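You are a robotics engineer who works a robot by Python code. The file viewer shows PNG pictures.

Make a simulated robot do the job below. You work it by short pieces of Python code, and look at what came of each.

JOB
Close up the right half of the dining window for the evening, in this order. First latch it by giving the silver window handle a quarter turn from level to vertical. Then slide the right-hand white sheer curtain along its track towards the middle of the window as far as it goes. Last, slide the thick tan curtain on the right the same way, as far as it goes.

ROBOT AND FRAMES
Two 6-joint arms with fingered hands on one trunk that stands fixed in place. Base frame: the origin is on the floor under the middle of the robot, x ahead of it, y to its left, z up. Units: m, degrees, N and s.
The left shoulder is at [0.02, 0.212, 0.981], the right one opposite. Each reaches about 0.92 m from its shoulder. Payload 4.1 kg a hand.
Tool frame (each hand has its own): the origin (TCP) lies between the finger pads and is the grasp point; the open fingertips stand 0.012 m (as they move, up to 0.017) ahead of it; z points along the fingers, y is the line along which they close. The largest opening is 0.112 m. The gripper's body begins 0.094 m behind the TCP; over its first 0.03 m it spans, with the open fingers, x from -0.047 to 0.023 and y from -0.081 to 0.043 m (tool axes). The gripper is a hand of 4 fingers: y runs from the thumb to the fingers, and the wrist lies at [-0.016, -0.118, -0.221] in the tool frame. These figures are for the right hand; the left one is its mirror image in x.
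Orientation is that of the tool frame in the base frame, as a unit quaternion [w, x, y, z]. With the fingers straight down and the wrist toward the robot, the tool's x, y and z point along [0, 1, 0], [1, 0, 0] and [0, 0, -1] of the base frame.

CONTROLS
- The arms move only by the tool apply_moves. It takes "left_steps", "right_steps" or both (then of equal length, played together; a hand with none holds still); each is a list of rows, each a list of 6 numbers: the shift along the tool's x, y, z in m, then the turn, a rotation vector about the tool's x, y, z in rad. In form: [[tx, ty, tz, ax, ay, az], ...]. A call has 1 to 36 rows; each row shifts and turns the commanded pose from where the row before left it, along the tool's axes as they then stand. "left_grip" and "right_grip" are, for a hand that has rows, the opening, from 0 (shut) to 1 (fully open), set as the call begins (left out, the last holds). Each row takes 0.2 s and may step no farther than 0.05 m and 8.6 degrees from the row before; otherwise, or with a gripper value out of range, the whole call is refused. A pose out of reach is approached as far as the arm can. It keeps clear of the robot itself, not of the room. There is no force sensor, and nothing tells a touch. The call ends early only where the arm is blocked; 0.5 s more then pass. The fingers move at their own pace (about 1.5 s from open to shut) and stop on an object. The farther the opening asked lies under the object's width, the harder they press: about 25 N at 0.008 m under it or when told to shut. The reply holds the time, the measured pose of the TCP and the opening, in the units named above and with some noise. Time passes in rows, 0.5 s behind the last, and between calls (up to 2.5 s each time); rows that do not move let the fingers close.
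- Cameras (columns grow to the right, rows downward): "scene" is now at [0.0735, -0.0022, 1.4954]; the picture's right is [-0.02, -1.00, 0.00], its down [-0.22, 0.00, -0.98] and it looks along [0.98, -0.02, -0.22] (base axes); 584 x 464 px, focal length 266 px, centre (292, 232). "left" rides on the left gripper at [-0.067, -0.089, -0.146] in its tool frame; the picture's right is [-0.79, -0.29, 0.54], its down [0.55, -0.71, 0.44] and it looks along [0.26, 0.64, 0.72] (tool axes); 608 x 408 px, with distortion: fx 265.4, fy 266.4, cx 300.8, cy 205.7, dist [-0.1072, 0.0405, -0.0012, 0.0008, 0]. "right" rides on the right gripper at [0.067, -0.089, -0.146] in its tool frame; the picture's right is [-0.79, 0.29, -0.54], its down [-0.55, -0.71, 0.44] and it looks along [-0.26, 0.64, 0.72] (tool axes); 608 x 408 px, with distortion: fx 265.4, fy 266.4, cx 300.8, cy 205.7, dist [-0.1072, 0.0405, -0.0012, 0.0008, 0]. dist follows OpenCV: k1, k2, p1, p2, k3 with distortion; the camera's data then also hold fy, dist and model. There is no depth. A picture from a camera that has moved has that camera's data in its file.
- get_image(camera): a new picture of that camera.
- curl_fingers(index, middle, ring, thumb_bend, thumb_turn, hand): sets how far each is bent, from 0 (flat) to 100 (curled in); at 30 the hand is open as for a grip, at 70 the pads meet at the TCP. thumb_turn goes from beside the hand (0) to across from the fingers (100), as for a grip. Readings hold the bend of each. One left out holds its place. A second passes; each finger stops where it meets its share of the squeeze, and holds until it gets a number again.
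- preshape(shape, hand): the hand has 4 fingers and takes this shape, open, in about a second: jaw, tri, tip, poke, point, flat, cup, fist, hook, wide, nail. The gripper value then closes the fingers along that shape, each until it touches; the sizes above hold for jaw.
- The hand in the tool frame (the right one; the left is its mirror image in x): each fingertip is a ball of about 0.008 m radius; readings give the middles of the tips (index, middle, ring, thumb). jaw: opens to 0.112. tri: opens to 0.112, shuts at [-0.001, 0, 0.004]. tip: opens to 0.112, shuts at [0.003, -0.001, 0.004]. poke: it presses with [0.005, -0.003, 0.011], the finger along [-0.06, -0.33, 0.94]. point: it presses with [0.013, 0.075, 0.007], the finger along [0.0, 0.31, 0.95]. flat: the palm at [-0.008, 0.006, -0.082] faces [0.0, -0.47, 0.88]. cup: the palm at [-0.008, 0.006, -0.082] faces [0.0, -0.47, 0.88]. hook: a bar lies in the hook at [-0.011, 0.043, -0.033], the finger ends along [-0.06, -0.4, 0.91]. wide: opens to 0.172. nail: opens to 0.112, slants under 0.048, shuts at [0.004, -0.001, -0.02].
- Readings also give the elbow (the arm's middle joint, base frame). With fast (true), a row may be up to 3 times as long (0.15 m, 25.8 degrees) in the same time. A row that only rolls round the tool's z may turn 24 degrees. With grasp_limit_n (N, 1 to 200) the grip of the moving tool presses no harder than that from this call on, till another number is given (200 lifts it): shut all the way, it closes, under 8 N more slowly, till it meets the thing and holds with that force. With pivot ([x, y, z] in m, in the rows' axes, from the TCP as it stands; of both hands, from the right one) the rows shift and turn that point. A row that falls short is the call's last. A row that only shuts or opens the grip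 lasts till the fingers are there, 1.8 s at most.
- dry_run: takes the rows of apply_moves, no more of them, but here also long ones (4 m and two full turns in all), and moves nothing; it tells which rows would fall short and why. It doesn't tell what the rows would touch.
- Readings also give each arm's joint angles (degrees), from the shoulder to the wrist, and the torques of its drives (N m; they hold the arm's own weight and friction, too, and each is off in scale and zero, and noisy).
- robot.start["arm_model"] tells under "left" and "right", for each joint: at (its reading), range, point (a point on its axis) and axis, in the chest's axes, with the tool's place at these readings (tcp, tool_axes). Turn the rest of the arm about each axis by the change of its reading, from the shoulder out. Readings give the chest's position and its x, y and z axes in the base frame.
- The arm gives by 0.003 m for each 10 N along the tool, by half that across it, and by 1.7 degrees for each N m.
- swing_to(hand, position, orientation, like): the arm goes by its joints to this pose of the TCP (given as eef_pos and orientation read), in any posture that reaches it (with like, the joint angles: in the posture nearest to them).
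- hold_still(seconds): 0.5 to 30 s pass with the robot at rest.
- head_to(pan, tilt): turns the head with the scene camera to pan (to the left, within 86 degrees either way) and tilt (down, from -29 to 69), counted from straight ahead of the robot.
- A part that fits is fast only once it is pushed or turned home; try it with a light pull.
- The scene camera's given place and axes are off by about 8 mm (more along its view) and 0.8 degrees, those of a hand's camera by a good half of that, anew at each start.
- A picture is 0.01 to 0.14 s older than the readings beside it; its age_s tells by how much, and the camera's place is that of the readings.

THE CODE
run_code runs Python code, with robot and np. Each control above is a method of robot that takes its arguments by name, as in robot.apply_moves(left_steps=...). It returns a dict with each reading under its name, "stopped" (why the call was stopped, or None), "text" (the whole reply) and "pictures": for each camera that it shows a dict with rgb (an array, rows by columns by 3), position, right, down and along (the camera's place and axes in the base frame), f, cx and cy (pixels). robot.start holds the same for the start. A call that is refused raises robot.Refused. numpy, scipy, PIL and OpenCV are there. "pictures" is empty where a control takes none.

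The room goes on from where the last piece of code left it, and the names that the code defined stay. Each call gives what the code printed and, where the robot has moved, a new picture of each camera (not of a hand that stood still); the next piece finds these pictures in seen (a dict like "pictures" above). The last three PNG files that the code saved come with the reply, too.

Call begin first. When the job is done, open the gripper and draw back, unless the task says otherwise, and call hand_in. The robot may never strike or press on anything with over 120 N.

Request:
begin()

```text
The code runs in /workdir/runs/start0.
clock: 0.0
left_eef_pos: [0.394, 0.2117, 1.1832]
left_orientation: [0.0, 0.707, 0.708, -0.001]
left_gripper_width: 0.1116
left_shape: jaw
left_bend: [30.0, 30.0, 30.0, 30.0, 97.0]
left_fingertips: [[-0.0112, 0.0628, 0.0041], [0.0114, 0.064, 0.0043], [0.0335, 0.0638, 0.0001], [0.0005, -0.0642, 0.0019]]
left_joint angles: [-36.4, -6.5, 0.0, 106.0, -40.0, 63.9, 42.5]
left_joint torques: [-1.88, -2.62, 0.34, -6.86, -1.36, -0.75, 0.07]
left_elbow: [0.0137, 0.344, 1.3317]
right_eef_pos: [0.3949, -0.2117, 1.1822]
right_orientation: [0.0, 0.707, 0.707, 0.0]
right_gripper_width: 0.1115
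right_shape: jaw
right_bend: [30.0, 30.0, 30.0, 30.0, 97.0]
right_fingertips: [[0.0115, 0.0631, 0.0036], [-0.0111, 0.0637, 0.0043], [-0.0337, 0.0637, 0.0], [-0.0001, -0.064, 0.0014]]
right_joint angles: [-36.4, -6.5, 0.0, 106.0, -40.0, 63.9, 42.5]
right_joint torques: [-1.79, -2.67, -0.24, -4.71, -1.51, -0.61, 0.1]
right_elbow: [0.0173, -0.3445, 1.3301]
chest position: [0.002, -0.0013, 0.9807]
chest axes: [[1.0, 0.0, 0.0], [0.0, 1.0, 0.0], [0.0, 0.0, 1.0]]
head pan, tilt: [-1.2, 12.5]
at 0 s; pictures: scene, right, left
```

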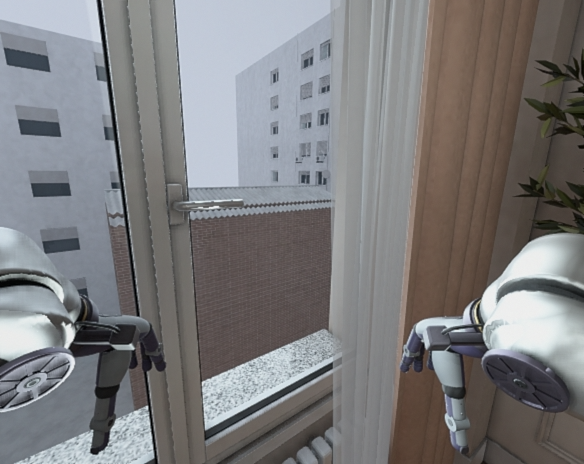

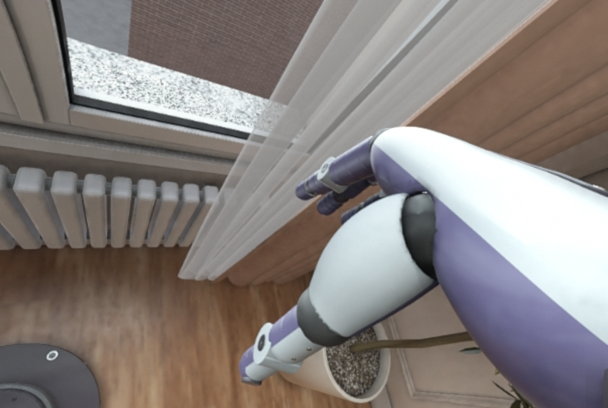

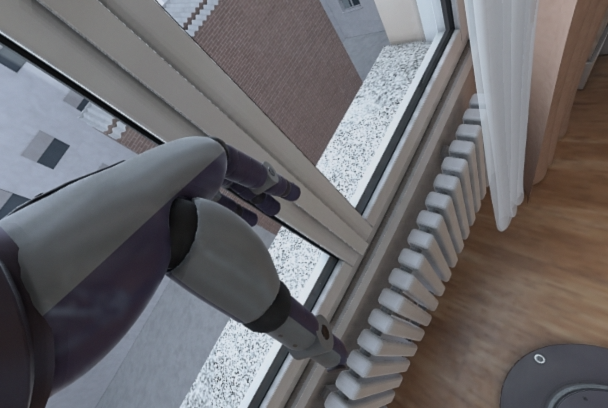

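```python
import json
print(robot.start.keys())
print(robot.start['arm_model'])
from PIL import Image
def save(p,name,scale=2):
    im=Image.fromarray(np.asarray(p['rgb']).astype(np.uint8))
    im=im.resize((im.width*scale,im.height*scale),Image.LANCZOS); im.save(name)
P0=robot.start['pictures']
for k,v in P0.items(): print(k,{a:b for a,b in v.items() if a!='rgb'})
save(P0['scene'],'s0.png')
r=robot.head_to(pan=0,tilt=-29)
print(r['text'])
Pup=r['pictures']
save(Pup['scene'],'s1.png')
```

```text
dict_keys(['stopped', 'text', 'clock', 'left_eef_pos', 'left_orientation', 'left_gripper_width', 'left_shape', 'left_bend', 'left_fingertips', 'left_joint angles', 'left_joint torques', 'left_elbow', 'right_eef_pos', 'right_orientation', 'right_gripper_width', 'right_shape', 'right_bend', 'right_fingertips', 'right_joint angles', 'right_joint torques', 'right_elbow', 'chest position', 'chest axes', 'head pan, tilt', 'pictures', 'arm_model'])
{'left': {'at': [-36.42, -6.53, 0.0, 105.96, -40.04, 63.88, 42.48], 'range': [[-129.0, 129.0], [-84.0, 118.0], [0.0, 0.0], [2.0, 147.0], [-164.0, 164.0], [-115.0, 115.0], [-172.0, 172.0]], 'point': [[0.02, 0.1566, -0.1514], [0.02, 0.2119, 0.0], [0.0098, 0.257, 0.1016], [0.015, 0.3436, 0.35], [0.0911, 0.2981, 0.3891], [0.2764, 0.2285, 0.4235], [0.3186, 0.2285, 0.3675]], 'axis': [[0.0, 0.3429, 0.9394], [0.5937, 0.7559, -0.2759], [0.0, 0.0, 0.0], [0.5937, 0.7559, -0.2759], [-0.7938, 0.6064, -0.0468], [0.5394, 0.7375, 0.4064], [-0.6017, 0.0, 0.7987]], 'slides': [False, False, False, False, False, False, False], 'tcp': [0.3946, 0.212, 0.2021], 'tool_axes': [[0.0001, 1.0, 0.0], [1.0, -0.0001, -0.0001], [-0.0001, 0.0, -1.0]]}, 'right': {'at': [-36.42, -6.54, 0.0, 105.96, -40.04, 63.88, 42.46], 'range': [[-129.0, 129.0], [-84.0, 118.0], [0.0, 0.0],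 [2.0, 147.0], [-164.0, 164.0], [-115.0, 115.0], [-172.0, 172.0]], 'point': [[0.02, -0.1566, -0.1514], [0.02, -0.2119, 0.0], [0.0098, -0.2571, 0.1016], [0.0149, -0.3436, 0.35], [0.0911, -0.2981, 0.3891], [0.2764, -0.2285, 0.4235], [0.3185, -0.2285, 0.3676]], 'axis': [[0.0, 0.3429, -0.9394], [-0.5937, 0.7559, 0.2759], [0.0, 0.0, 0.0], [-0.5937, 0.7559, 0.2759], [0.7938, 0.6064, 0.047], [-0.5394, 0.7376, -0.4063], [0.6018, 0.0001, -0.7987]], 'slides': [False, False, False, False, False, False, False], 'tcp': [0.3946, -0.212, 0.2021], 'tool_axes': [[-0.0003, 1.0, -0.0001], [1.0, 0.0003, 0.0], [0.0, -0.0001, -1.0]]}}
scene {'position': array([ 0.0735, -0.0022,  1.4954]), 'right': array([-0.0207, -0.9998,  0.    ]), 'down': array([-0.2157,  0.0045, -0.9765]), 'along': array([ 0.9762, -0.0202, -0.2157]), 'f': 266.5, 'cx': 292.0, 'cy': 232.0, 'age_s': 0.044}
right {'position': array([ 0.3071, -0.1431,  1.3295]), 'right': array([ 0.2858, -0.7924,  0.539 ]), 'down': array([-0.7111, -0.5523, -0.4349]), 'along': array([ 0.6423, -0.2589, -0.7214]), 'f': 265.4, 'cx': 300.8, 'cy': 205.7, 'fy': 266.4, 'dist': array([-0.1072,  0.0405, -0.0012,  0.0008,  0.    ]), 'model': 'radial', 'age_s': 0.043}
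left {'position': array([0.3068, 0.145 , 1.3298]), 'right': array([-0.2869, -0.7918, -0.5391]), 'down': array([-0.71  ,  0.5536, -0.4353]), 'along': array([ 0.6432,  0.2578, -0.721 ]), 'f': 265.4, 'cx': 300.8, 'cy': 205.7, 'fy': 266.4, 'dist': array([-0.1072,  0.0405, -0.0012,  0.0008,  0.    ]), 'model': 'radial', 'age_s': 0.054}
clock: 1.5
left_eef_pos: [0.394, 0.2116, 1.1832]
left_orientation: [0.0, 0.707, 0.708, -0.001]
left_gripper_width: 0.1116
left_shape: jaw
left_bend: [30.0, 30.0, 30.0, 30.0, 97.0]
left_fingertips: [[-0.0112, 0.0628, 0.0041], [0.0114, 0.064, 0.0043], [0.0335, 0.0638, 0.0001], [0.0005, -0.0642, 0.0019]]
left_joint angles: [-36.4, -6.5, 0.0, 106.0, -40.0, 63.9, 42.5]
left_joint torques: [-1.98, -2.85, 0.1, -6.74, -1.34, -0.73, 0.1]
left_elbow: [0.0137, 0.344, 1.3317]
right_eef_pos: [0.3949, -0.2117, 1.1822]
right_orientation: [0.0, 0.707, 0.707, 0.0]
right_gripper_width: 0.1115
right_shape: jaw
right_bend: [30.0, 30.0, 30.0, 30.0, 97.0]
right_fingertips: [[0.0115, 0.0631, 0.0036], [-0.0111, 0.0637, 0.0043], [-0.0337, 0.0637, 0.0], [-0.0001, -0.064, 0.0014]]
right_joint angles: [-36.4, -6.5, 0.0, 106.0, -40.0, 63.9, 42.5]
right_joint torques: [-1.7, -2.7, -0.22, -4.84, -1.5, -0.59, 0.11]
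right_elbow: [0.0173, -0.3445, 1.3301]
chest position: [0.002, -0.0013, 0.9807]
chest axes: [[1.0, 0.0, 0.0], [0.0, 1.0, 0.0], [0.0, 0.0, 1.0]]
head pan, tilt: [0.0, -28.7]
Traceback (most recent call last):
  File "code1", line 15, in <module>
    save(Pup['scene'],'s1.png')
         ~~~^^^^^^^^^
KeyError: 'scene'
at 1 s; pictures: scene, s0.png
```

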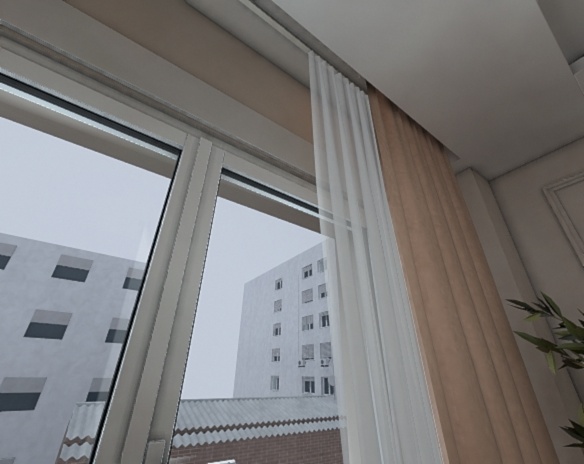

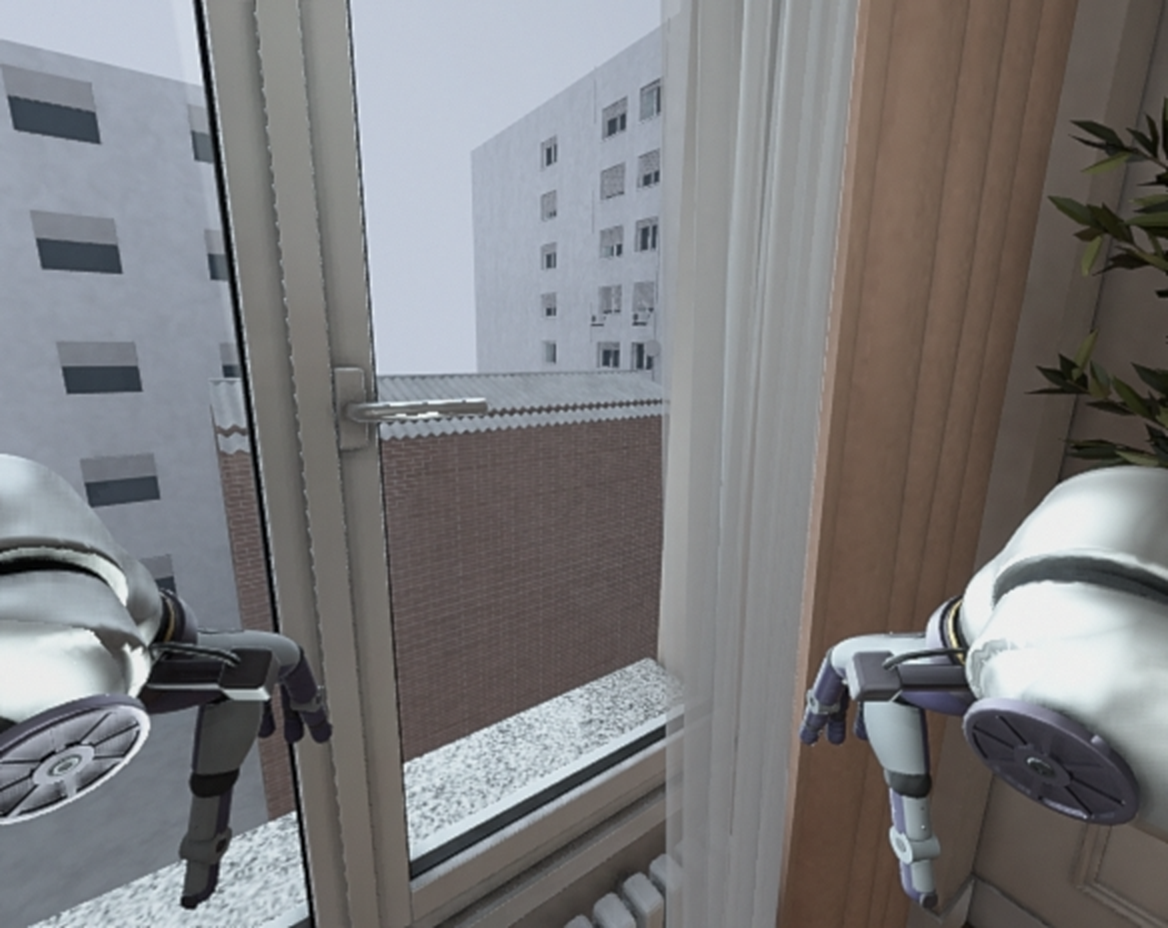

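```python
import cv2
from scipy.spatial.transform import Rotation as Rot
V={}
V['s0']=P0['scene']; V['r0']=P0['right']; V['l0']=P0['left']
V['up']=seen['scene']
def grab(cam,name=None):
    r=robot.get_image(camera=cam); p=r['pictures'][cam]
    if name: V[name]=p
    return p
def look(pan,tilt,name):
    robot.head_to(pan=pan,tilt=tilt); robot.hold_still(seconds=0.5); p=grab('scene',name); save(p,name+'.png'); return p
look(45,-25,'a');look(50,15,'b');look(-40,15,'c')
for k in 'abc': print({a:b for a,b in V[k].items() if a!='rgb'})
```

```text
{'position': array([0.0269, 0.057 , 1.5577]), 'right': array([ 0.7081, -0.7061,  0.    ]), 'down': array([ 0.298 ,  0.2988, -0.9066]), 'along': array([0.6402, 0.642 , 0.422 ]), 'f': 266.5, 'cx': 292.0, 'cy': 232.0, 'age_s': 0.044}
{'position': array([0.0365, 0.0793, 1.4908]), 'right': array([ 0.7667, -0.642 ,  0.    ]), 'down': array([-0.1663, -0.1985, -0.9659]), 'along': array([ 0.6201,  0.7405, -0.259 ]), 'f': 266.5, 'cx': 292.0, 'cy': 232.0, 'age_s': 0.052}
{'position': array([ 0.0495, -0.0664,  1.4908]), 'right': array([-0.6408, -0.7677,  0.    ]), 'down': array([-0.1989,  0.166 , -0.9659]), 'along': array([ 0.7415, -0.6189, -0.259 ]), 'f': 266.5, 'cx': 292.0, 'cy': 232.0, 'age_s': 0.038}
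at 8 s; pictures: scene, a.png, b.png, c.png
```

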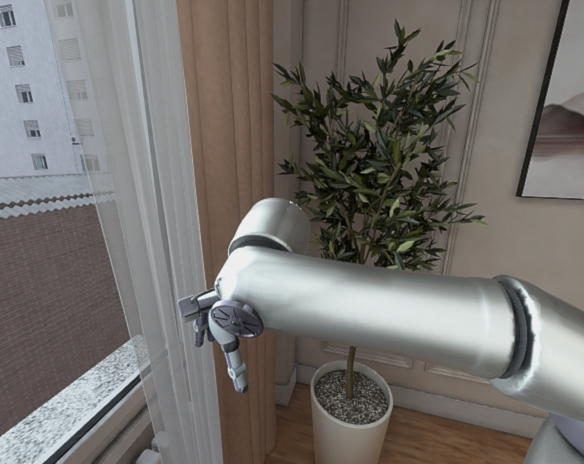

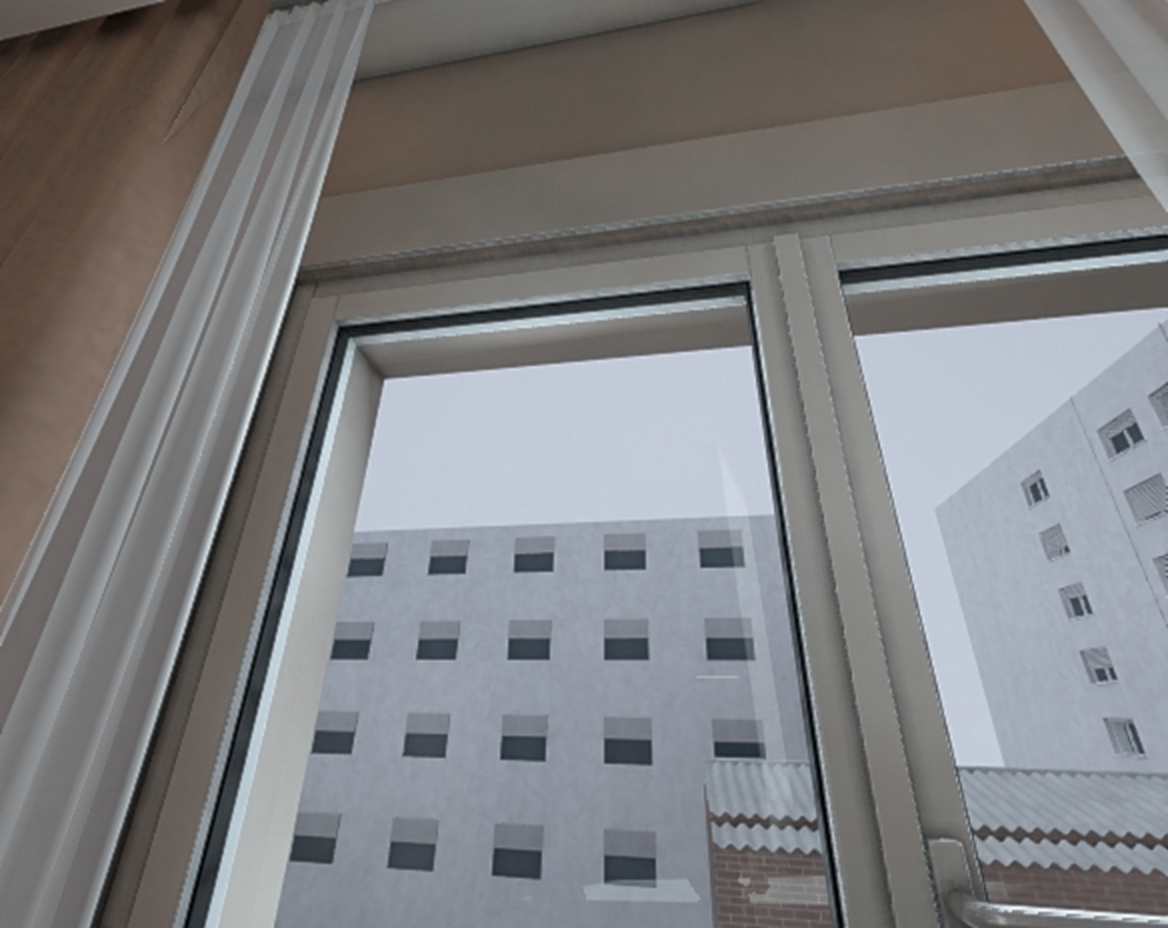

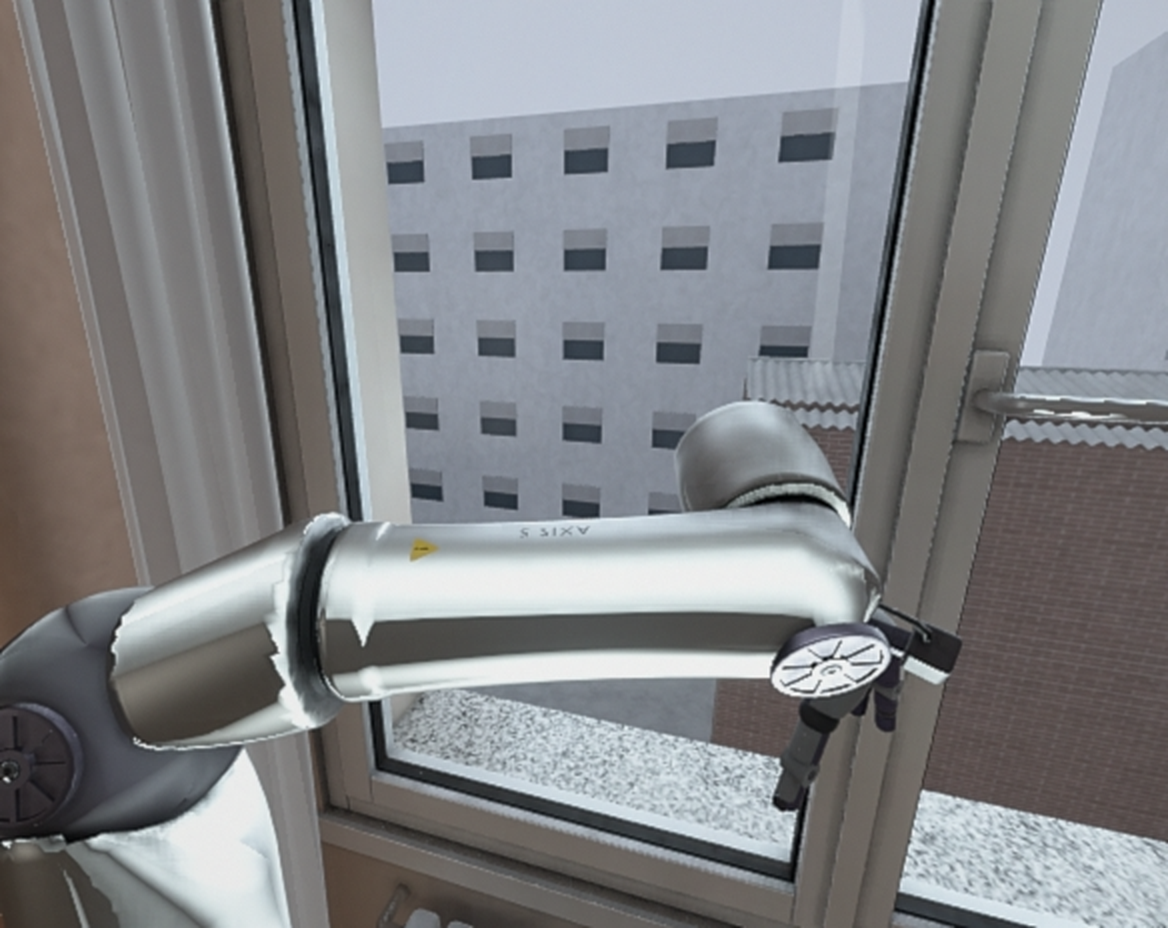

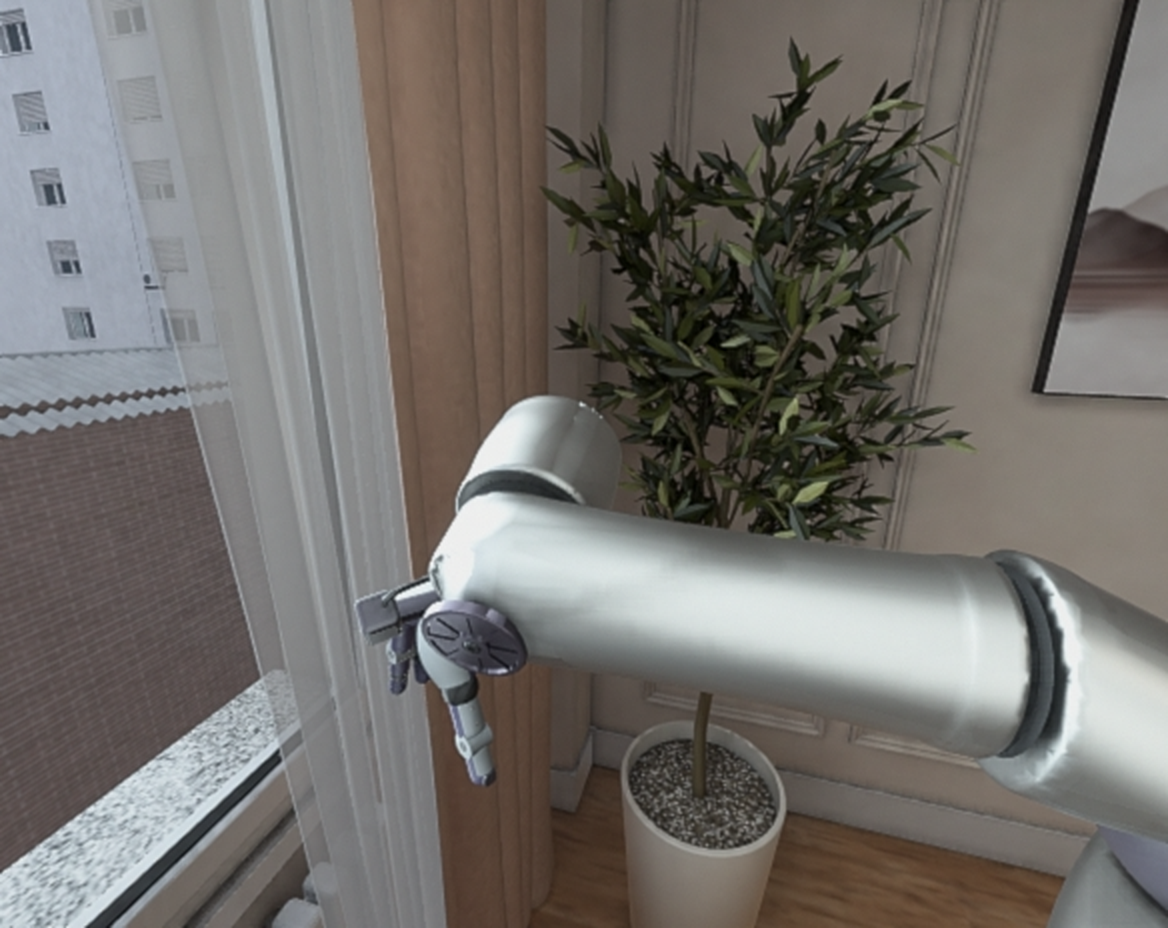

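```python
def ray(p,u,v):
    if 'dist' in p:
        K=np.array([[p['f'],0,p['cx']],[0,p['fy'],p['cy']],[0,0,1.]])
        x,y=cv2.undistortPoints(np.array([[[u,v]]],float),K,np.array(p['dist'],float))[0,0]
    else: x,y=(u-p['cx'])/p['f'],(v-p['cy'])/p['f']
    d=x*np.array(p['right'])+y*np.array(p['down'])+np.array(p['along'])
    return np.array(p['position']),d/np.linalg.norm(d)
def proj(p,X):
    d=np.array(X)-p['position']; c=np.array([d@p['right'],d@p['down'],d@p['along']])
    if 'dist' in p:
        K=np.array([[p['f'],0,p['cx']],[0,p['fy'],p['cy']],[0,0,1.]])
        return cv2.projectPoints(c[None],np.zeros(3),np.zeros(3),K,np.array(p['dist'],float))[0].ravel()
    return np.array([p['cx']+p['f']*c[0]/c[2],p['cy']+p['f']*c[1]/c[2]])
def tri(*obs):
    A=np.zeros((3,3));b=np.zeros(3)
    for p,u,v in obs:
        o,d=ray(V[p] if isinstance(p,str) else p,u,v);M=np.eye(3)-np.outer(d,d);A+=M;b+=M@o
    X=np.linalg.solve(A,b)
    err=[np.round(proj(V[p] if isinstance(p,str) else p,X)-[u,v],1) for p,u,v in obs]
    return X,err
def hdir(p,a,b):
    n=np.cross(ray(V[p],*a)[1],ray(V[p],*b)[1]); d=np.cross(n,[0,0,1]); d/=np.linalg.norm(d); return d,np.degrees(np.arctan2(d[1],d[0]))
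def onz(p,u,v,z):
    o,d=ray(V[p],u,v); return o+d*(z-o[2])/d[2]
print(hdir('s0',(206,438),(333,372)))
print(hdir('a',(170,164),(373,141)))
print(hdir('up',(0,73),(182,150)))
print(hdir('b',(188,383),(396,441)))
print(hdir('l0',(365,213),(450,35)))
# glass corner bottom-left of right pane
print(tri(('s0',206,439),('r0',71,103),('l0',365,215)))
# handle pivot
print(tri(('s0',177,205.5),('b',492,200.5),('a',480,453)))
# curtains floor
print(onz('r0',180,277,0.03),onz('l0',500,231,0.03),tri(('r0',180,277),('l0',500,231)))
print(onz('r0',230,283,0.02),onz('l0',533,186,0.02))
save(V['r0'],'r0.png');save(V['l0'],'l0.png');save(V['up'],'up.png')
```

```text
(array([-0.52401381,  0.85170977,  0.        ]), np.float64(121.6018767935687))
(array([ 0.58624364, -0.8101348 ,  0.        ]), np.float64(-54.10910357065573))
(array([ 0.5775976 , -0.81632164,  0.        ]), np.float64(-54.7182525778343))
(array([-0.54532464,  0.83822493,  0.        ]), np.float64(123.0468511114891))
(array([-0.58507341,  0.81098034,  0.        ]), np.float64(125.8081760010523))
(array([0.62628518, 0.19816674, 0.8306669 ]), [array([2.9, 1.3]), array([-2.4, -1. ]), array([-2.5, -0.2])])
(array([0.57485344, 0.20623545, 1.43019504]), [array([-1.8,  3.3]), array([-1. , -2.3]), array([ 3.8, -1.5])])
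[ 0.6772819  -0.19006576  0.03      ] [ 0.68327874 -0.19552438  0.03      ] (array([ 0.67348208, -0.18918103,  0.05365987]), [array([ 0.3, -0.6]), array([0.5, 0.5])])
[ 0.77310639 -0.41500489  0.02      ] [ 0.78177083 -0.4303883   0.02      ]
at 8 s; pictures: r0.png, l0.png, up.png
```

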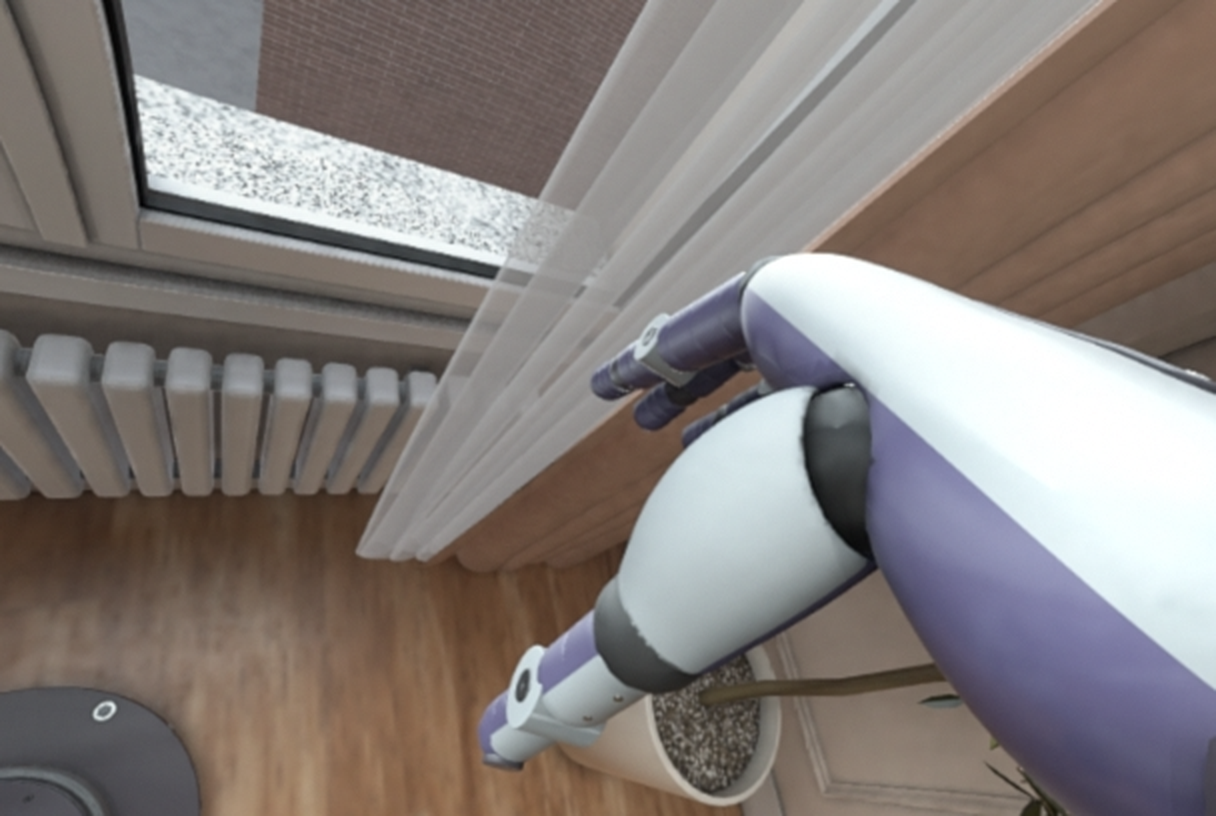

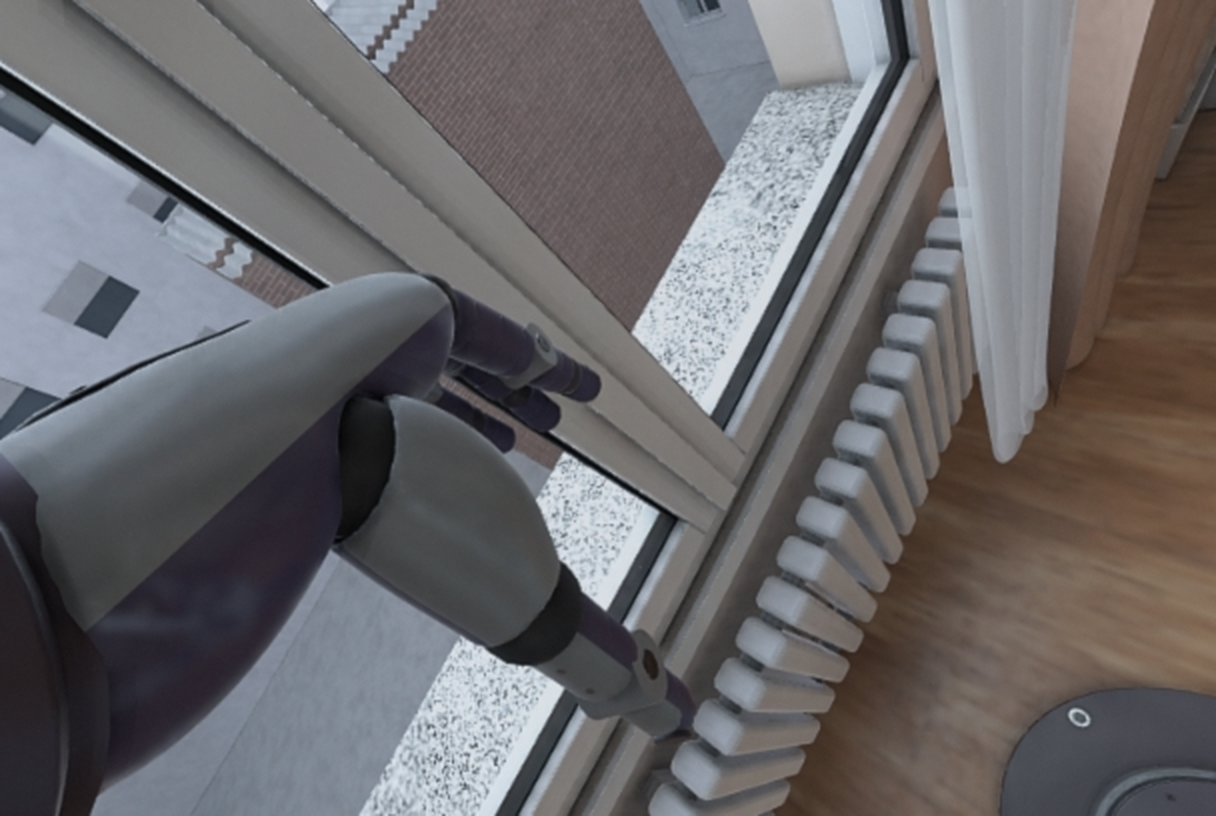

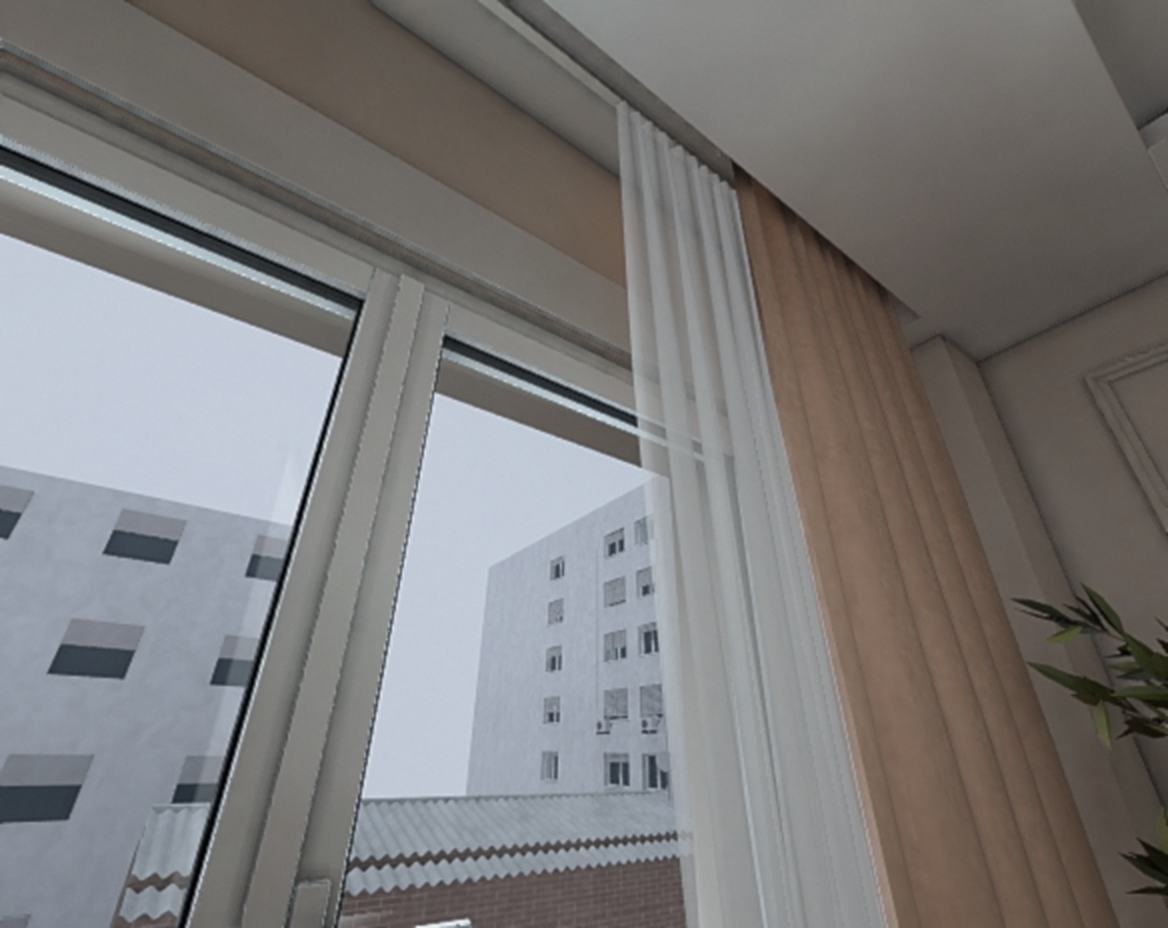

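```python
from scipy.optimize import least_squares
np.set_printoptions(precision=4,suppress=True)
AM=robot.start['arm_model']; CH=np.array([0.0,0.0,0.981])
ang=np.radians(35); n=np.array([np.cos(ang),np.sin(ang),0]); t=np.array([-np.sin(ang),np.cos(ang),0]); up=np.array([0,0,1.])
def W(N,T,Z): return N*n+T*t+Z*up
def toW(X): return np.array([X@n,X@t,X[2]])
def fk(h,q):
    m=AM[h]; R=np.eye(3); p=np.zeros(3); pts=[]
    for i in range(7):
        a=np.array(m['axis'][i]); c=np.array(m['point'][i]); pts.append(R@c+p+CH)
        if np.linalg.norm(a)<.5: continue
        Ri=Rot.from_rotvec(a/np.linalg.norm(a)*np.radians(q[i]-m['at'][i])).as_matrix()
        p=p+R@(c-Ri@c); R=R@Ri
    return R@np.array(m['tcp'])+p+CH, R@np.array(m['tool_axes']).T, np.array(pts)
IDX=[0,1,3,4,5,6]
def ik(h,p,R,q0):
    lo=np.array([AM[h]['range'][i][0] for i in IDX]);hi=np.array([AM[h]['range'][i][1] for i in IDX])
    def full(x):
        q=np.zeros(7);q[IDX]=x;return q
    def f(x):
        pp,RR,_=fk(h,full(x)); return np.r_[pp-p,0.3*Rot.from_matrix(RR@R.T).as_rotvec()]
    s=least_squares(f,np.clip(np.array(q0)[IDX],lo+.1,hi-.1),bounds=(lo,hi),x_scale=50)
    return full(s.x),np.linalg.norm(s.fun)
def allik(h,p,R,k=25):
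    out=[];rng=np.random.default_rng(0)
    for _ in range(k):
        q0=[rng.uniform(*r) for r in AM[h]['range']]
        q,e=ik(h,p,R,q0)
        if e<1e-3 and not any(np.abs(q-o).max()<2 for o in out): out.append(q)
    return out
def Rzy(z,y):
    z=np.array(z,float);z/=np.linalg.norm(z);y=np.array(y,float);y=y-z*(y@z);y/=np.linalg.norm(y);return np.c_[np.cross(y,z),y,z]
def q2R(q): return Rot.from_quat([q[1],q[2],q[3],q[0]]).as_matrix()
def R2q(R):
    q=Rot.from_matrix(R).as_quat(); return [float(q[3]),float(q[0]),float(q[1]),float(q[2])]
S=robot.hold_still(seconds=0.5)
def pose(h): return np.array(S[h+'_eef_pos']),q2R(S[h+'_orientation'])
for h in ['right','left']:
  for nm,y in [('up',up),('right',-t),('down',-up),('left',t)]:
    p=W(0.56,-0.24,1.43) if nm in('up','down') else W(0.56,-0.16,1.35)
    for q in allik(h,p,Rzy(n,y),15): print(h,nm,q.round(0),fk(h,q)[2][3].round(2))
```

```text
right up [-43.  31.   0.  79.  -1. -44. -17.] [ 0.18 -0.17  1.32]
right right [ -57.   38.    0.   84. -108.   64. -164.] [ 0.16 -0.1   1.31]
right right [-60.  41.   0.  55.  86. -62. -13.] [ 0.16 -0.08  1.3 ]
right left [-35.  30.   0.  81. -94. -34. -15.] [ 0.2  -0.2   1.31]
right left [ -40.   33.    0.   53.   52.   38. -152.] [ 0.2  -0.17  1.31]
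left up [ -32.   28.    0.   90. -148.   87.  113.] [0.2  0.22 1.31]
left up [-44.  29.   0.  73.  38. -81. -85.] [0.17 0.18 1.32]
left right [ -26.    1.    0.  112. -129.   32.   24.] [0.06 0.32 1.34]
left left [ -42.   39.    0.   50.   69. -112.  -15.] [0.21 0.14 1.29]
at 9 s; pictures: scene
```

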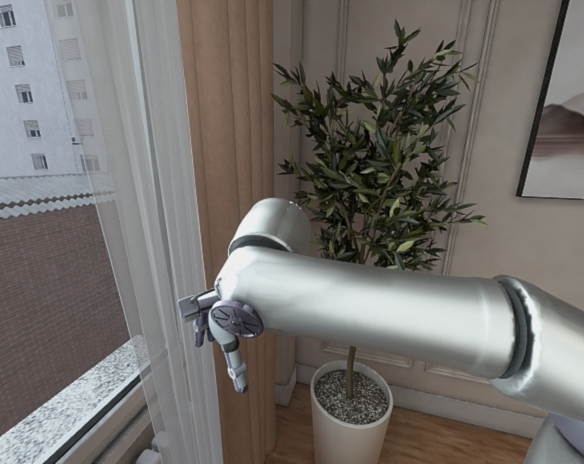

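```python
def hand_pts(h):
    s=1 if h=='right' else -1
    return np.array([[s*x,y,z] for x in(-.052,.026) for y in(-.073,.081) for z in (-.1,.012)]+[[s*.085,-.089,-.146],[s*-.016,-.118,-.221]])
def rows_to(p0,R0,p1,R1,step=0.03,dstep=6):
    rv=Rot.from_matrix(R0.T@R1).as_rotvec()
    k=int(max(1,np.ceil(np.linalg.norm(p1-p0)/step),np.ceil(np.degrees(np.linalg.norm(rv))/dstep)))
    return [(p0+(p1-p0)*(i+1)/k,R0@Rot.from_rotvec(rv*(i+1)/k).as_matrix()) for i in range(k)]
def torows(p,R,path):
    rows=[]
    for p1,R1 in path:
        rows.append([float(x) for x in np.r_[R.T@(p1-p),Rot.from_matrix(R.T@R1).as_rotvec()]]);p,R=p1,R1
    return rows
def status(h):
    p,R=pose(h)
    print(h,'stopped:',S['stopped'],'W',toW(p),'z',toW(R[:,2]),'y',toW(R[:,1]),'w',S[h+'_gripper_width'],'bend',S[h+'_bend'],'\n  q',S[h+'_joint angles'],'tq',S[h+'_joint torques'],'elbowW',toW(np.array(S[h+'_elbow'])))
def follow(h,path,grip=None,dry=False,start=None,**kw):
    global S
    p,R=start if start is not None else pose(h); rows=torows(p,R,path)
    if dry:
        print(robot.dry_run(**{h+'_steps':rows})['text']);return
    for i in range(0,len(rows),36):
        a={h+'_steps':rows[i:i+36]}
        if grip is not None: a[h+'_grip']=grip
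        S=robot.apply_moves(**a,**kw)
        if S['stopped']: print(S['text'][:400]);break
    status(h)
def goto(h,p1,R1=None,step=0.03,dstep=6,**kw):
    p,R=pose(h); follow(h,rows_to(p,R,np.array(p1),R if R1 is None else R1,step,dstep),**kw)
def sim(h,path,q=None,every=1):
    q=np.array(S[h+'_joint angles']) if q is None else q
    for i,(p,R) in enumerate(path):
        q,e=ik(h,p,R,q); pts=fk(h,q)[2]
        if i%every==0 or i==len(path)-1: print(i,q.round(0),'e%.3f'%e,'elb',toW(pts[3]).round(2),'w5',toW(pts[5]).round(2),'w6',toW(pts[6]).round(2))
    return q
def simj(h,q1,k=8):
    q0=np.array(S[h+'_joint angles'])
    for s in np.linspace(0,1,k+1):
        p,R,pts=fk(h,q0+(q1-q0)*s); H=np.array([toW(p+R@x) for x in hand_pts(h)])
        print('%.2f'%s,'tcp',toW(p).round(2),'hand N<=%.2f T %.2f..%.2f'%(H[:,0].max(),H[:,1].min(),H[:,1].max()),'elb',toW(pts[3]).round(2),'w5',toW(pts[5]).round(2))
# left viewing pose
pL=W(0.36,0.06,1.30); RL=Rzy(W(0.6,-0.5,-0.2),up)
for q in allik('left',pL,RL): print('L',q.round(0),toW(fk('left',q)[2][3]),toW(fk('left',q)[2][5]))
pR=W(0.42,-0.25,1.43); RR=Rzy(n,up)
for q in allik('right',pR,RR): print('R',q.round(0),toW(fk('right',q)[2][3]),toW(fk('right',q)[2][5])); simj('right',q)
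print(toW(pose('left')[0]),toW(pose('right')[0]))
```

```text
R [-46.   9.   0. 107.   2. -49. -20.] [-0.0893 -0.273   1.3442] [ 0.1986 -0.2665  1.3118]
0.00 tcp [ 0.2  -0.4   1.18] hand N<=0.28 T -0.49..-0.28 elb [-0.18 -0.29  1.33] w5 [ 0.1  -0.35  1.4 ]
0.12 tcp [ 0.26 -0.36  1.19] hand N<=0.35 T -0.44..-0.25 elb [-0.17 -0.29  1.33] w5 [ 0.11 -0.34  1.39]
0.25 tcp [ 0.31 -0.32  1.21] hand N<=0.39 T -0.40..-0.23 elb [-0.16 -0.29  1.34] w5 [ 0.13 -0.33  1.38]
0.38 tcp [ 0.35 -0.29  1.24] hand N<=0.43 T -0.36..-0.22 elb [-0.15 -0.29  1.34] w5 [ 0.14 -0.32  1.37]
0.50 tcp [ 0.38 -0.26  1.28] hand N<=0.46 T -0.33..-0.20 elb [-0.14 -0.29  1.34] w5 [ 0.15 -0.31  1.36]
0.62 tcp [ 0.41 -0.24  1.32] hand N<=0.47 T -0.31..-0.19 elb [-0.12 -0.28  1.34] w5 [ 0.17 -0.3   1.35]
0.75 tcp [ 0.42 -0.23  1.36] hand N<=0.47 T -0.30..-0.18 elb [-0.11 -0.28  1.34] w5 [ 0.18 -0.29  1.34]
0.88 tcp [ 0.43 -0.24  1.4 ] hand N<=0.46 T -0.30..-0.17 elb [-0.1  -0.28  1.34] w5 [ 0.19 -0.28  1.32]
1.00 tcp [ 0.42 -0.25  1.43] hand N<=0.43 T -0.30..-0.16 elb [-0.09 -0.27  1.34] w5 [ 0.2  -0.27  1.31]
[ 0.4442 -0.0526  1.1832] [ 0.2021 -0.3999  1.1822]
at 9 s; pictures: none, as the robot has not moved
```

```python
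CAM={'left':(np.array([-0.067,-0.089,-0.146]),np.array([[-0.79,-0.29,0.54],[0.55,-0.71,0.44],[0.26,0.64,0.72]])),
     'right':(np.array([0.067,-0.089,-0.146]),np.array([[-0.79,0.29,-0.54],[-0.55,-0.71,0.44],[-0.26,0.64,0.72]]))}
def campix(h,p,R,X):
    c,A=CAM[h]; d=A@(R.T@(X-p)-c); return np.array([300+265*d[0]/max(d[2],.02),205+265*d[1]/max(d[2],.02)])
q0=np.array(S['left_joint angles'])
def costf(x,tg):
    q=np.zeros(7);q[IDX]=x;p,R,pts=fk('left',q);H=np.array([toW(p+R@y) for y in hand_pts('left')]+[toW(pts[5]),toW(pts[6])])
    c,A=CAM['left']; d=A@(R.T@(tg-p)-c); d/=np.linalg.norm(d); want=np.array([0.35,-0.2,1]);want/=np.linalg.norm(want)
    return np.r_[(d-want)*1,np.maximum(H[:,0]-0.44,0)*20,np.maximum(0.02-H[:,1],0)*20,np.maximum(H[:,1]-0.25,0)*10,(x-q0[IDX])*0.0015]
lo=np.array([AM['left']['range'][i][0] for i in IDX])+8;hi=np.array([AM['left']['range'][i][1] for i in IDX])-8
rng=np.random.default_rng(1);res=[]
for i in range(12):
    x0=q0[IDX] if i==0 else rng.uniform(lo,hi)
    s=least_squares(costf,x0,bounds=(lo,hi),args=(W(.55,-.3,1.38),),x_scale=50)
    q=np.zeros(7);q[IDX]=s.x;res.append((s.cost,q))
for c,q in sorted(res,key=lambda a:a[0])[:8]:
    p,R,pts=fk('left',q);print(round(c,3),q.round(0),'tcp',toW(p).round(2),'elb',pts[3].round(2),'w5',pts[5].round(2),'cam',toW(p+R@CAM['left'][0]).round(2))
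```

```text
0.009 [-89. -17.   0.  69. -63. 106.  73.] tcp [0.35 0.07 1.45] elb [0.02 0.41 1.3 ] w5 [0.05 0.34 1.59] cam [0.24 0.13 1.58]
0.009 [-89. -17.   0.  69. -63. 106.  73.] tcp [0.35 0.07 1.45] elb [0.02 0.41 1.3 ] w5 [0.05 0.34 1.59] cam [0.24 0.13 1.58]
0.012 [-68. -50.   0. 139. -98.  59.  52.] tcp [0.39 0.09 1.34] elb [-0.08  0.53  1.15] w5 [0.02 0.32 1.34] cam [0.22 0.14 1.3 ]
0.025 [-12. -51.   0. 139.  44.   8.  12.] tcp [0.35 0.03 1.23] elb [-0.24  0.35  1.21] w5 [0.04 0.34 1.22] cam [0.24 0.17 1.29]
0.025 [-12. -51.   0. 139.  44.   8.  12.] tcp [0.35 0.03 1.23] elb [-0.24  0.35  1.21] w5 [0.04 0.34 1.22] cam [0.24 0.17 1.29]
0.045 [ 16. -73.   0. 139.  91.  40. 144.] tcp [0.27 0.1  1.33] elb [-0.31  0.17  1.15] w5 [-0.06  0.27  1.21] cam [0.22 0.21 1.19]
0.045 [ 16. -73.   0. 139.  91.  40. 144.] tcp [0.27 0.1  1.33] elb [-0.31  0.17  1.15] w5 [-0.06  0.27  1.21] cam [0.22 0.21 1.19]
0.045 [ 16. -73.   0. 139.  91.  40. 144.] tcp [0.27 0.1  1.33] elb [-0.31  0.17  1.15] w5 [-0.06  0.27  1.21] cam [0.22 0.21 1.19]
at 9 s; pictures: none, as the robot has not moved
```

```python
qL=np.array([-58,-46,0,137,-90,54,50.])
simj('left',qL)
p,R,pts=fk('left',qL)
print(campix('left',p,R,W(.56,-.2,1.43)),campix('left',p,R,W(.44,-.54,1.3)))
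# left curtains location
def onN(p,u,v,N):
    o,d=ray(V[p] if isinstance(p,str) else p,u,v); return toW(o+d*(N-o@n)/(d@n))
print(onN('b',120,150,.44),onN('b',35,150,.38),onN('b',35,150,.42))
print('mullion',onN('s0',150,150,.61),onN('b',470,150,.61))
```

```text
0.00 tcp [ 0.44 -0.05  1.18] hand N<=0.54 T -0.12..0.03 elb [0.21 0.27 1.33] w5 [0.36 0.03 1.4 ]
0.12 tcp [ 0.44 -0.03  1.2 ] hand N<=0.54 T -0.10..0.05 elb [0.2  0.3  1.32] w5 [0.33 0.05 1.41]
0.25 tcp [ 0.44 -0.02  1.22] hand N<=0.54 T -0.09..0.08 elb [0.19 0.33 1.31] w5 [0.31 0.08 1.41]
0.38 tcp [ 0.44 -0.    1.24] hand N<=0.53 T -0.07..0.11 elb [0.19 0.36 1.29] w5 [0.29 0.11 1.41]
0.50 tcp [0.44 0.01 1.26] hand N<=0.53 T -0.06..0.13 elb [0.19 0.39 1.28] w5 [0.27 0.13 1.41]
0.62 tcp [0.43 0.03 1.27] hand N<=0.52 T -0.04..0.16 elb [0.19 0.41 1.26] w5 [0.25 0.16 1.4 ]
0.75 tcp [0.42 0.04 1.29] hand N<=0.50 T -0.03..0.18 elb [0.19 0.43 1.23] w5 [0.24 0.18 1.38]
0.88 tcp [0.41 0.06 1.3 ] hand N<=0.49 T -0.01..0.21 elb [0.19 0.46 1.21] w5 [0.22 0.21 1.37]
1.00 tcp [0.4  0.07 1.31] hand N<=0.47 T 0.00..0.23 elb [0.2  0.47 1.18] w5 [0.21 0.23 1.35]
[325.6959 121.412 ] [502.615    9.2474]
[0.44   0.4315 1.5073] [0.38   0.5267 1.5061] [0.42   0.5901 1.5081]
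mullion [ 0.61   -0.1324  1.5358] [ 0.61   -0.1247  1.5081]
at 9 s; pictures: none, as the robot has not moved
```

```python
def swing(h,q=None,p=None,R=None):
    global S
    if p is None: p,R,_=fk(h,q)
    kw={} if q is None else {'like':[float(x) for x in q]}
    S=robot.swing_to(hand=h,position=[float(x) for x in p],orientation=R2q(R),**kw); status(h)
robot.head_to(pan=15,tilt=10)
qL=np.array([-60,-48,0,138,-93,52,50.])
p,R,_=fk('left',qL)
swing('left',qL,p-0.02*n,R)
swing('right',np.array([-46,9,0,107,2,-49,-20.]),W(0.42,-0.25,1.43),Rzy(n,up))
robot.hold_still(seconds=0.5)
for c,k in(('scene','s2'),('right','r2'),('left','l2')): save(grab(c,k),k+'.png')
```

```text
Traceback (most recent call last):
  File "code8", line 10, in <module>
    swing('left',qL,p-0.02*n,R)
    ~~~~~^^^^^^^^^^^^^^^^^^^^^^
  File "code8", line 6, in swing
    S=robot.swing_to(hand=h,position=[float(x) for x in p],orientation=R2q(R),**kw); status(h)
Refused: it found no way there; nothing moved
at 10 s; pictures: scene
```

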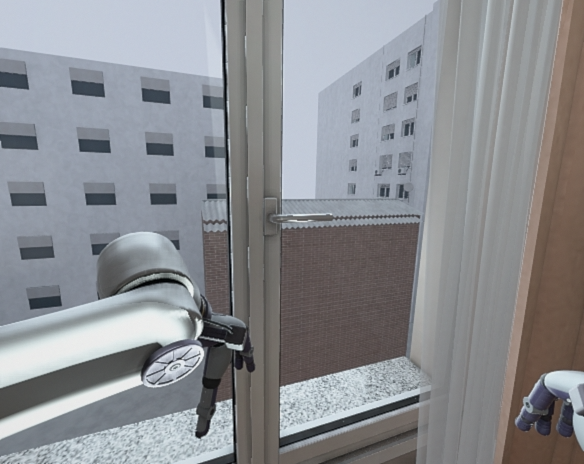

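```python
V['s1']=seen['scene']
qL=np.array([-58,-40,0,130,-90,54,50.])
p,R,_=fk('left',qL); print(toW(p))
p0,R0=pose('left')
path=rows_to(p0,R0,p-0.01*n,R); sim('left',path); follow('left',path,dry=True)
```

```text
[0.4091 0.0527 1.3477]
0 [-40. -11.   0. 110. -45.  63.  45.] e0.000 elb [0.2  0.3  1.32] w5 [0.33 0.05 1.41] w6 [0.37 0.02 1.36]
1 [-43. -15.   0. 113. -50.  62.  47.] e0.000 elb [0.2  0.32 1.31] w5 [0.31 0.07 1.41] w6 [0.36 0.04 1.37]
2 [-46. -18.   0. 116. -56.  62.  49.] e0.000 elb [0.19 0.34 1.3 ] w5 [0.29 0.09 1.41] w6 [0.34 0.05 1.37]
3 [-49. -22.   0. 119. -61.  62.  50.] e0.000 elb [0.19 0.36 1.29] w5 [0.27 0.11 1.41] w6 [0.32 0.07 1.38]
4 [-52. -25.   0. 121. -66.  62.  51.] e0.000 elb [0.2  0.38 1.28] w5 [0.26 0.12 1.41] w6 [0.31 0.09 1.38]
5 [-55. -29.   0. 124. -71.  62.  52.] e0.000 elb [0.2  0.4  1.26] w5 [0.24 0.14 1.41] w6 [0.3  0.1  1.38]
6 [-58. -32.   0. 126. -76.  63.  52.] e0.000 elb [0.21 0.41 1.25] w5 [0.23 0.16 1.4 ] w6 [0.29 0.12 1.38]
7 [-61. -35.   0. 128. -81.  63.  52.] e0.000 elb [0.22 0.43 1.23] w5 [0.22 0.18 1.4 ] w6 [0.28 0.14 1.39]
8 [-64. -37.   0. 129. -86.  63.  52.] e0.000 elb [0.22 0.44 1.22] w5 [0.21 0.19 1.39] w6 [0.27 0.15 1.39]
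9 [-66. -40.   0. 130. -90.  62.  50.] e0.000 elb [0.23 0.45 1.2 ] w5 [0.21 0.21 1.38] w6 [0.26 0.17 1.39]
every row is in reach
left fingertips at the last pose, as now bent (base frame): [[0.335, 0.242, 1.389], [0.337, 0.263, 1.398], [0.335, 0.284, 1.408], [0.263, 0.292, 1.297]]
at 10 s; pictures: scene
```

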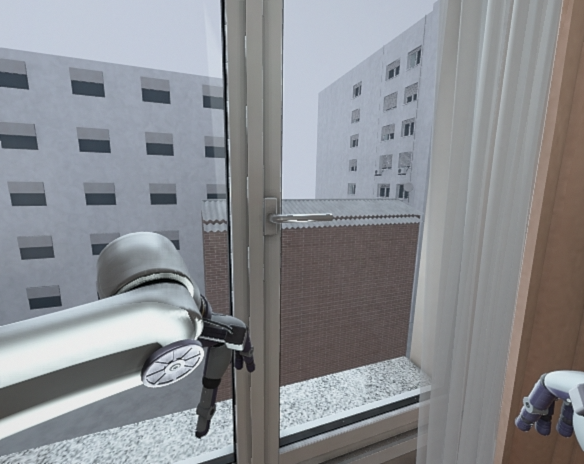

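```python
follow('left',path)
swing('right',np.array([-46,9,0,107,2,-49,-20.]),W(0.42,-0.25,1.43),Rzy(n,up))
robot.hold_still(seconds=0.5)
for c,k in(('scene','s2'),('right','r2'),('left','l2')): save(grab(c,k),k+'.png')
```

```text
left stopped: None W [0.3995 0.0526 1.3474] z [ 0.7624 -0.348  -0.5456] y [ 0.2841 -0.5775  0.7653] w 0.1116 bend [30.0, 30.0, 30.0, 30.0, 97.0] 
  q [-66.2, -40.2, 0.0, 130.6, -90.3, 62.0, 50.6] tq [0.74, 9.05, 0.03, -6.46, -1.2, -0.56, 0.06] elbowW [0.2314 0.449  1.2021]
Traceback (most recent call last):
  File "code10", line 3, in <module>
    swing('right',np.array([-46,9,0,107,2,-49,-20.]),W(0.42,-0.25,1.43),Rzy(n,up))
    ~~~~~^^^^^^^^^^^^^^^^^^^^^^^^^^^^^^^^^^^^^^^^^^^^^^^^^^^^^^^^^^^^^^^^^^^^^^^^^
  File "code8", line 6, in swing
    S=robot.swing_to(hand=h,position=[float(x) for x in p],orientation=R2q(R),**kw); status(h)
Refused: it found no way there; nothing moved
at 13 s; pictures: scene, left
```

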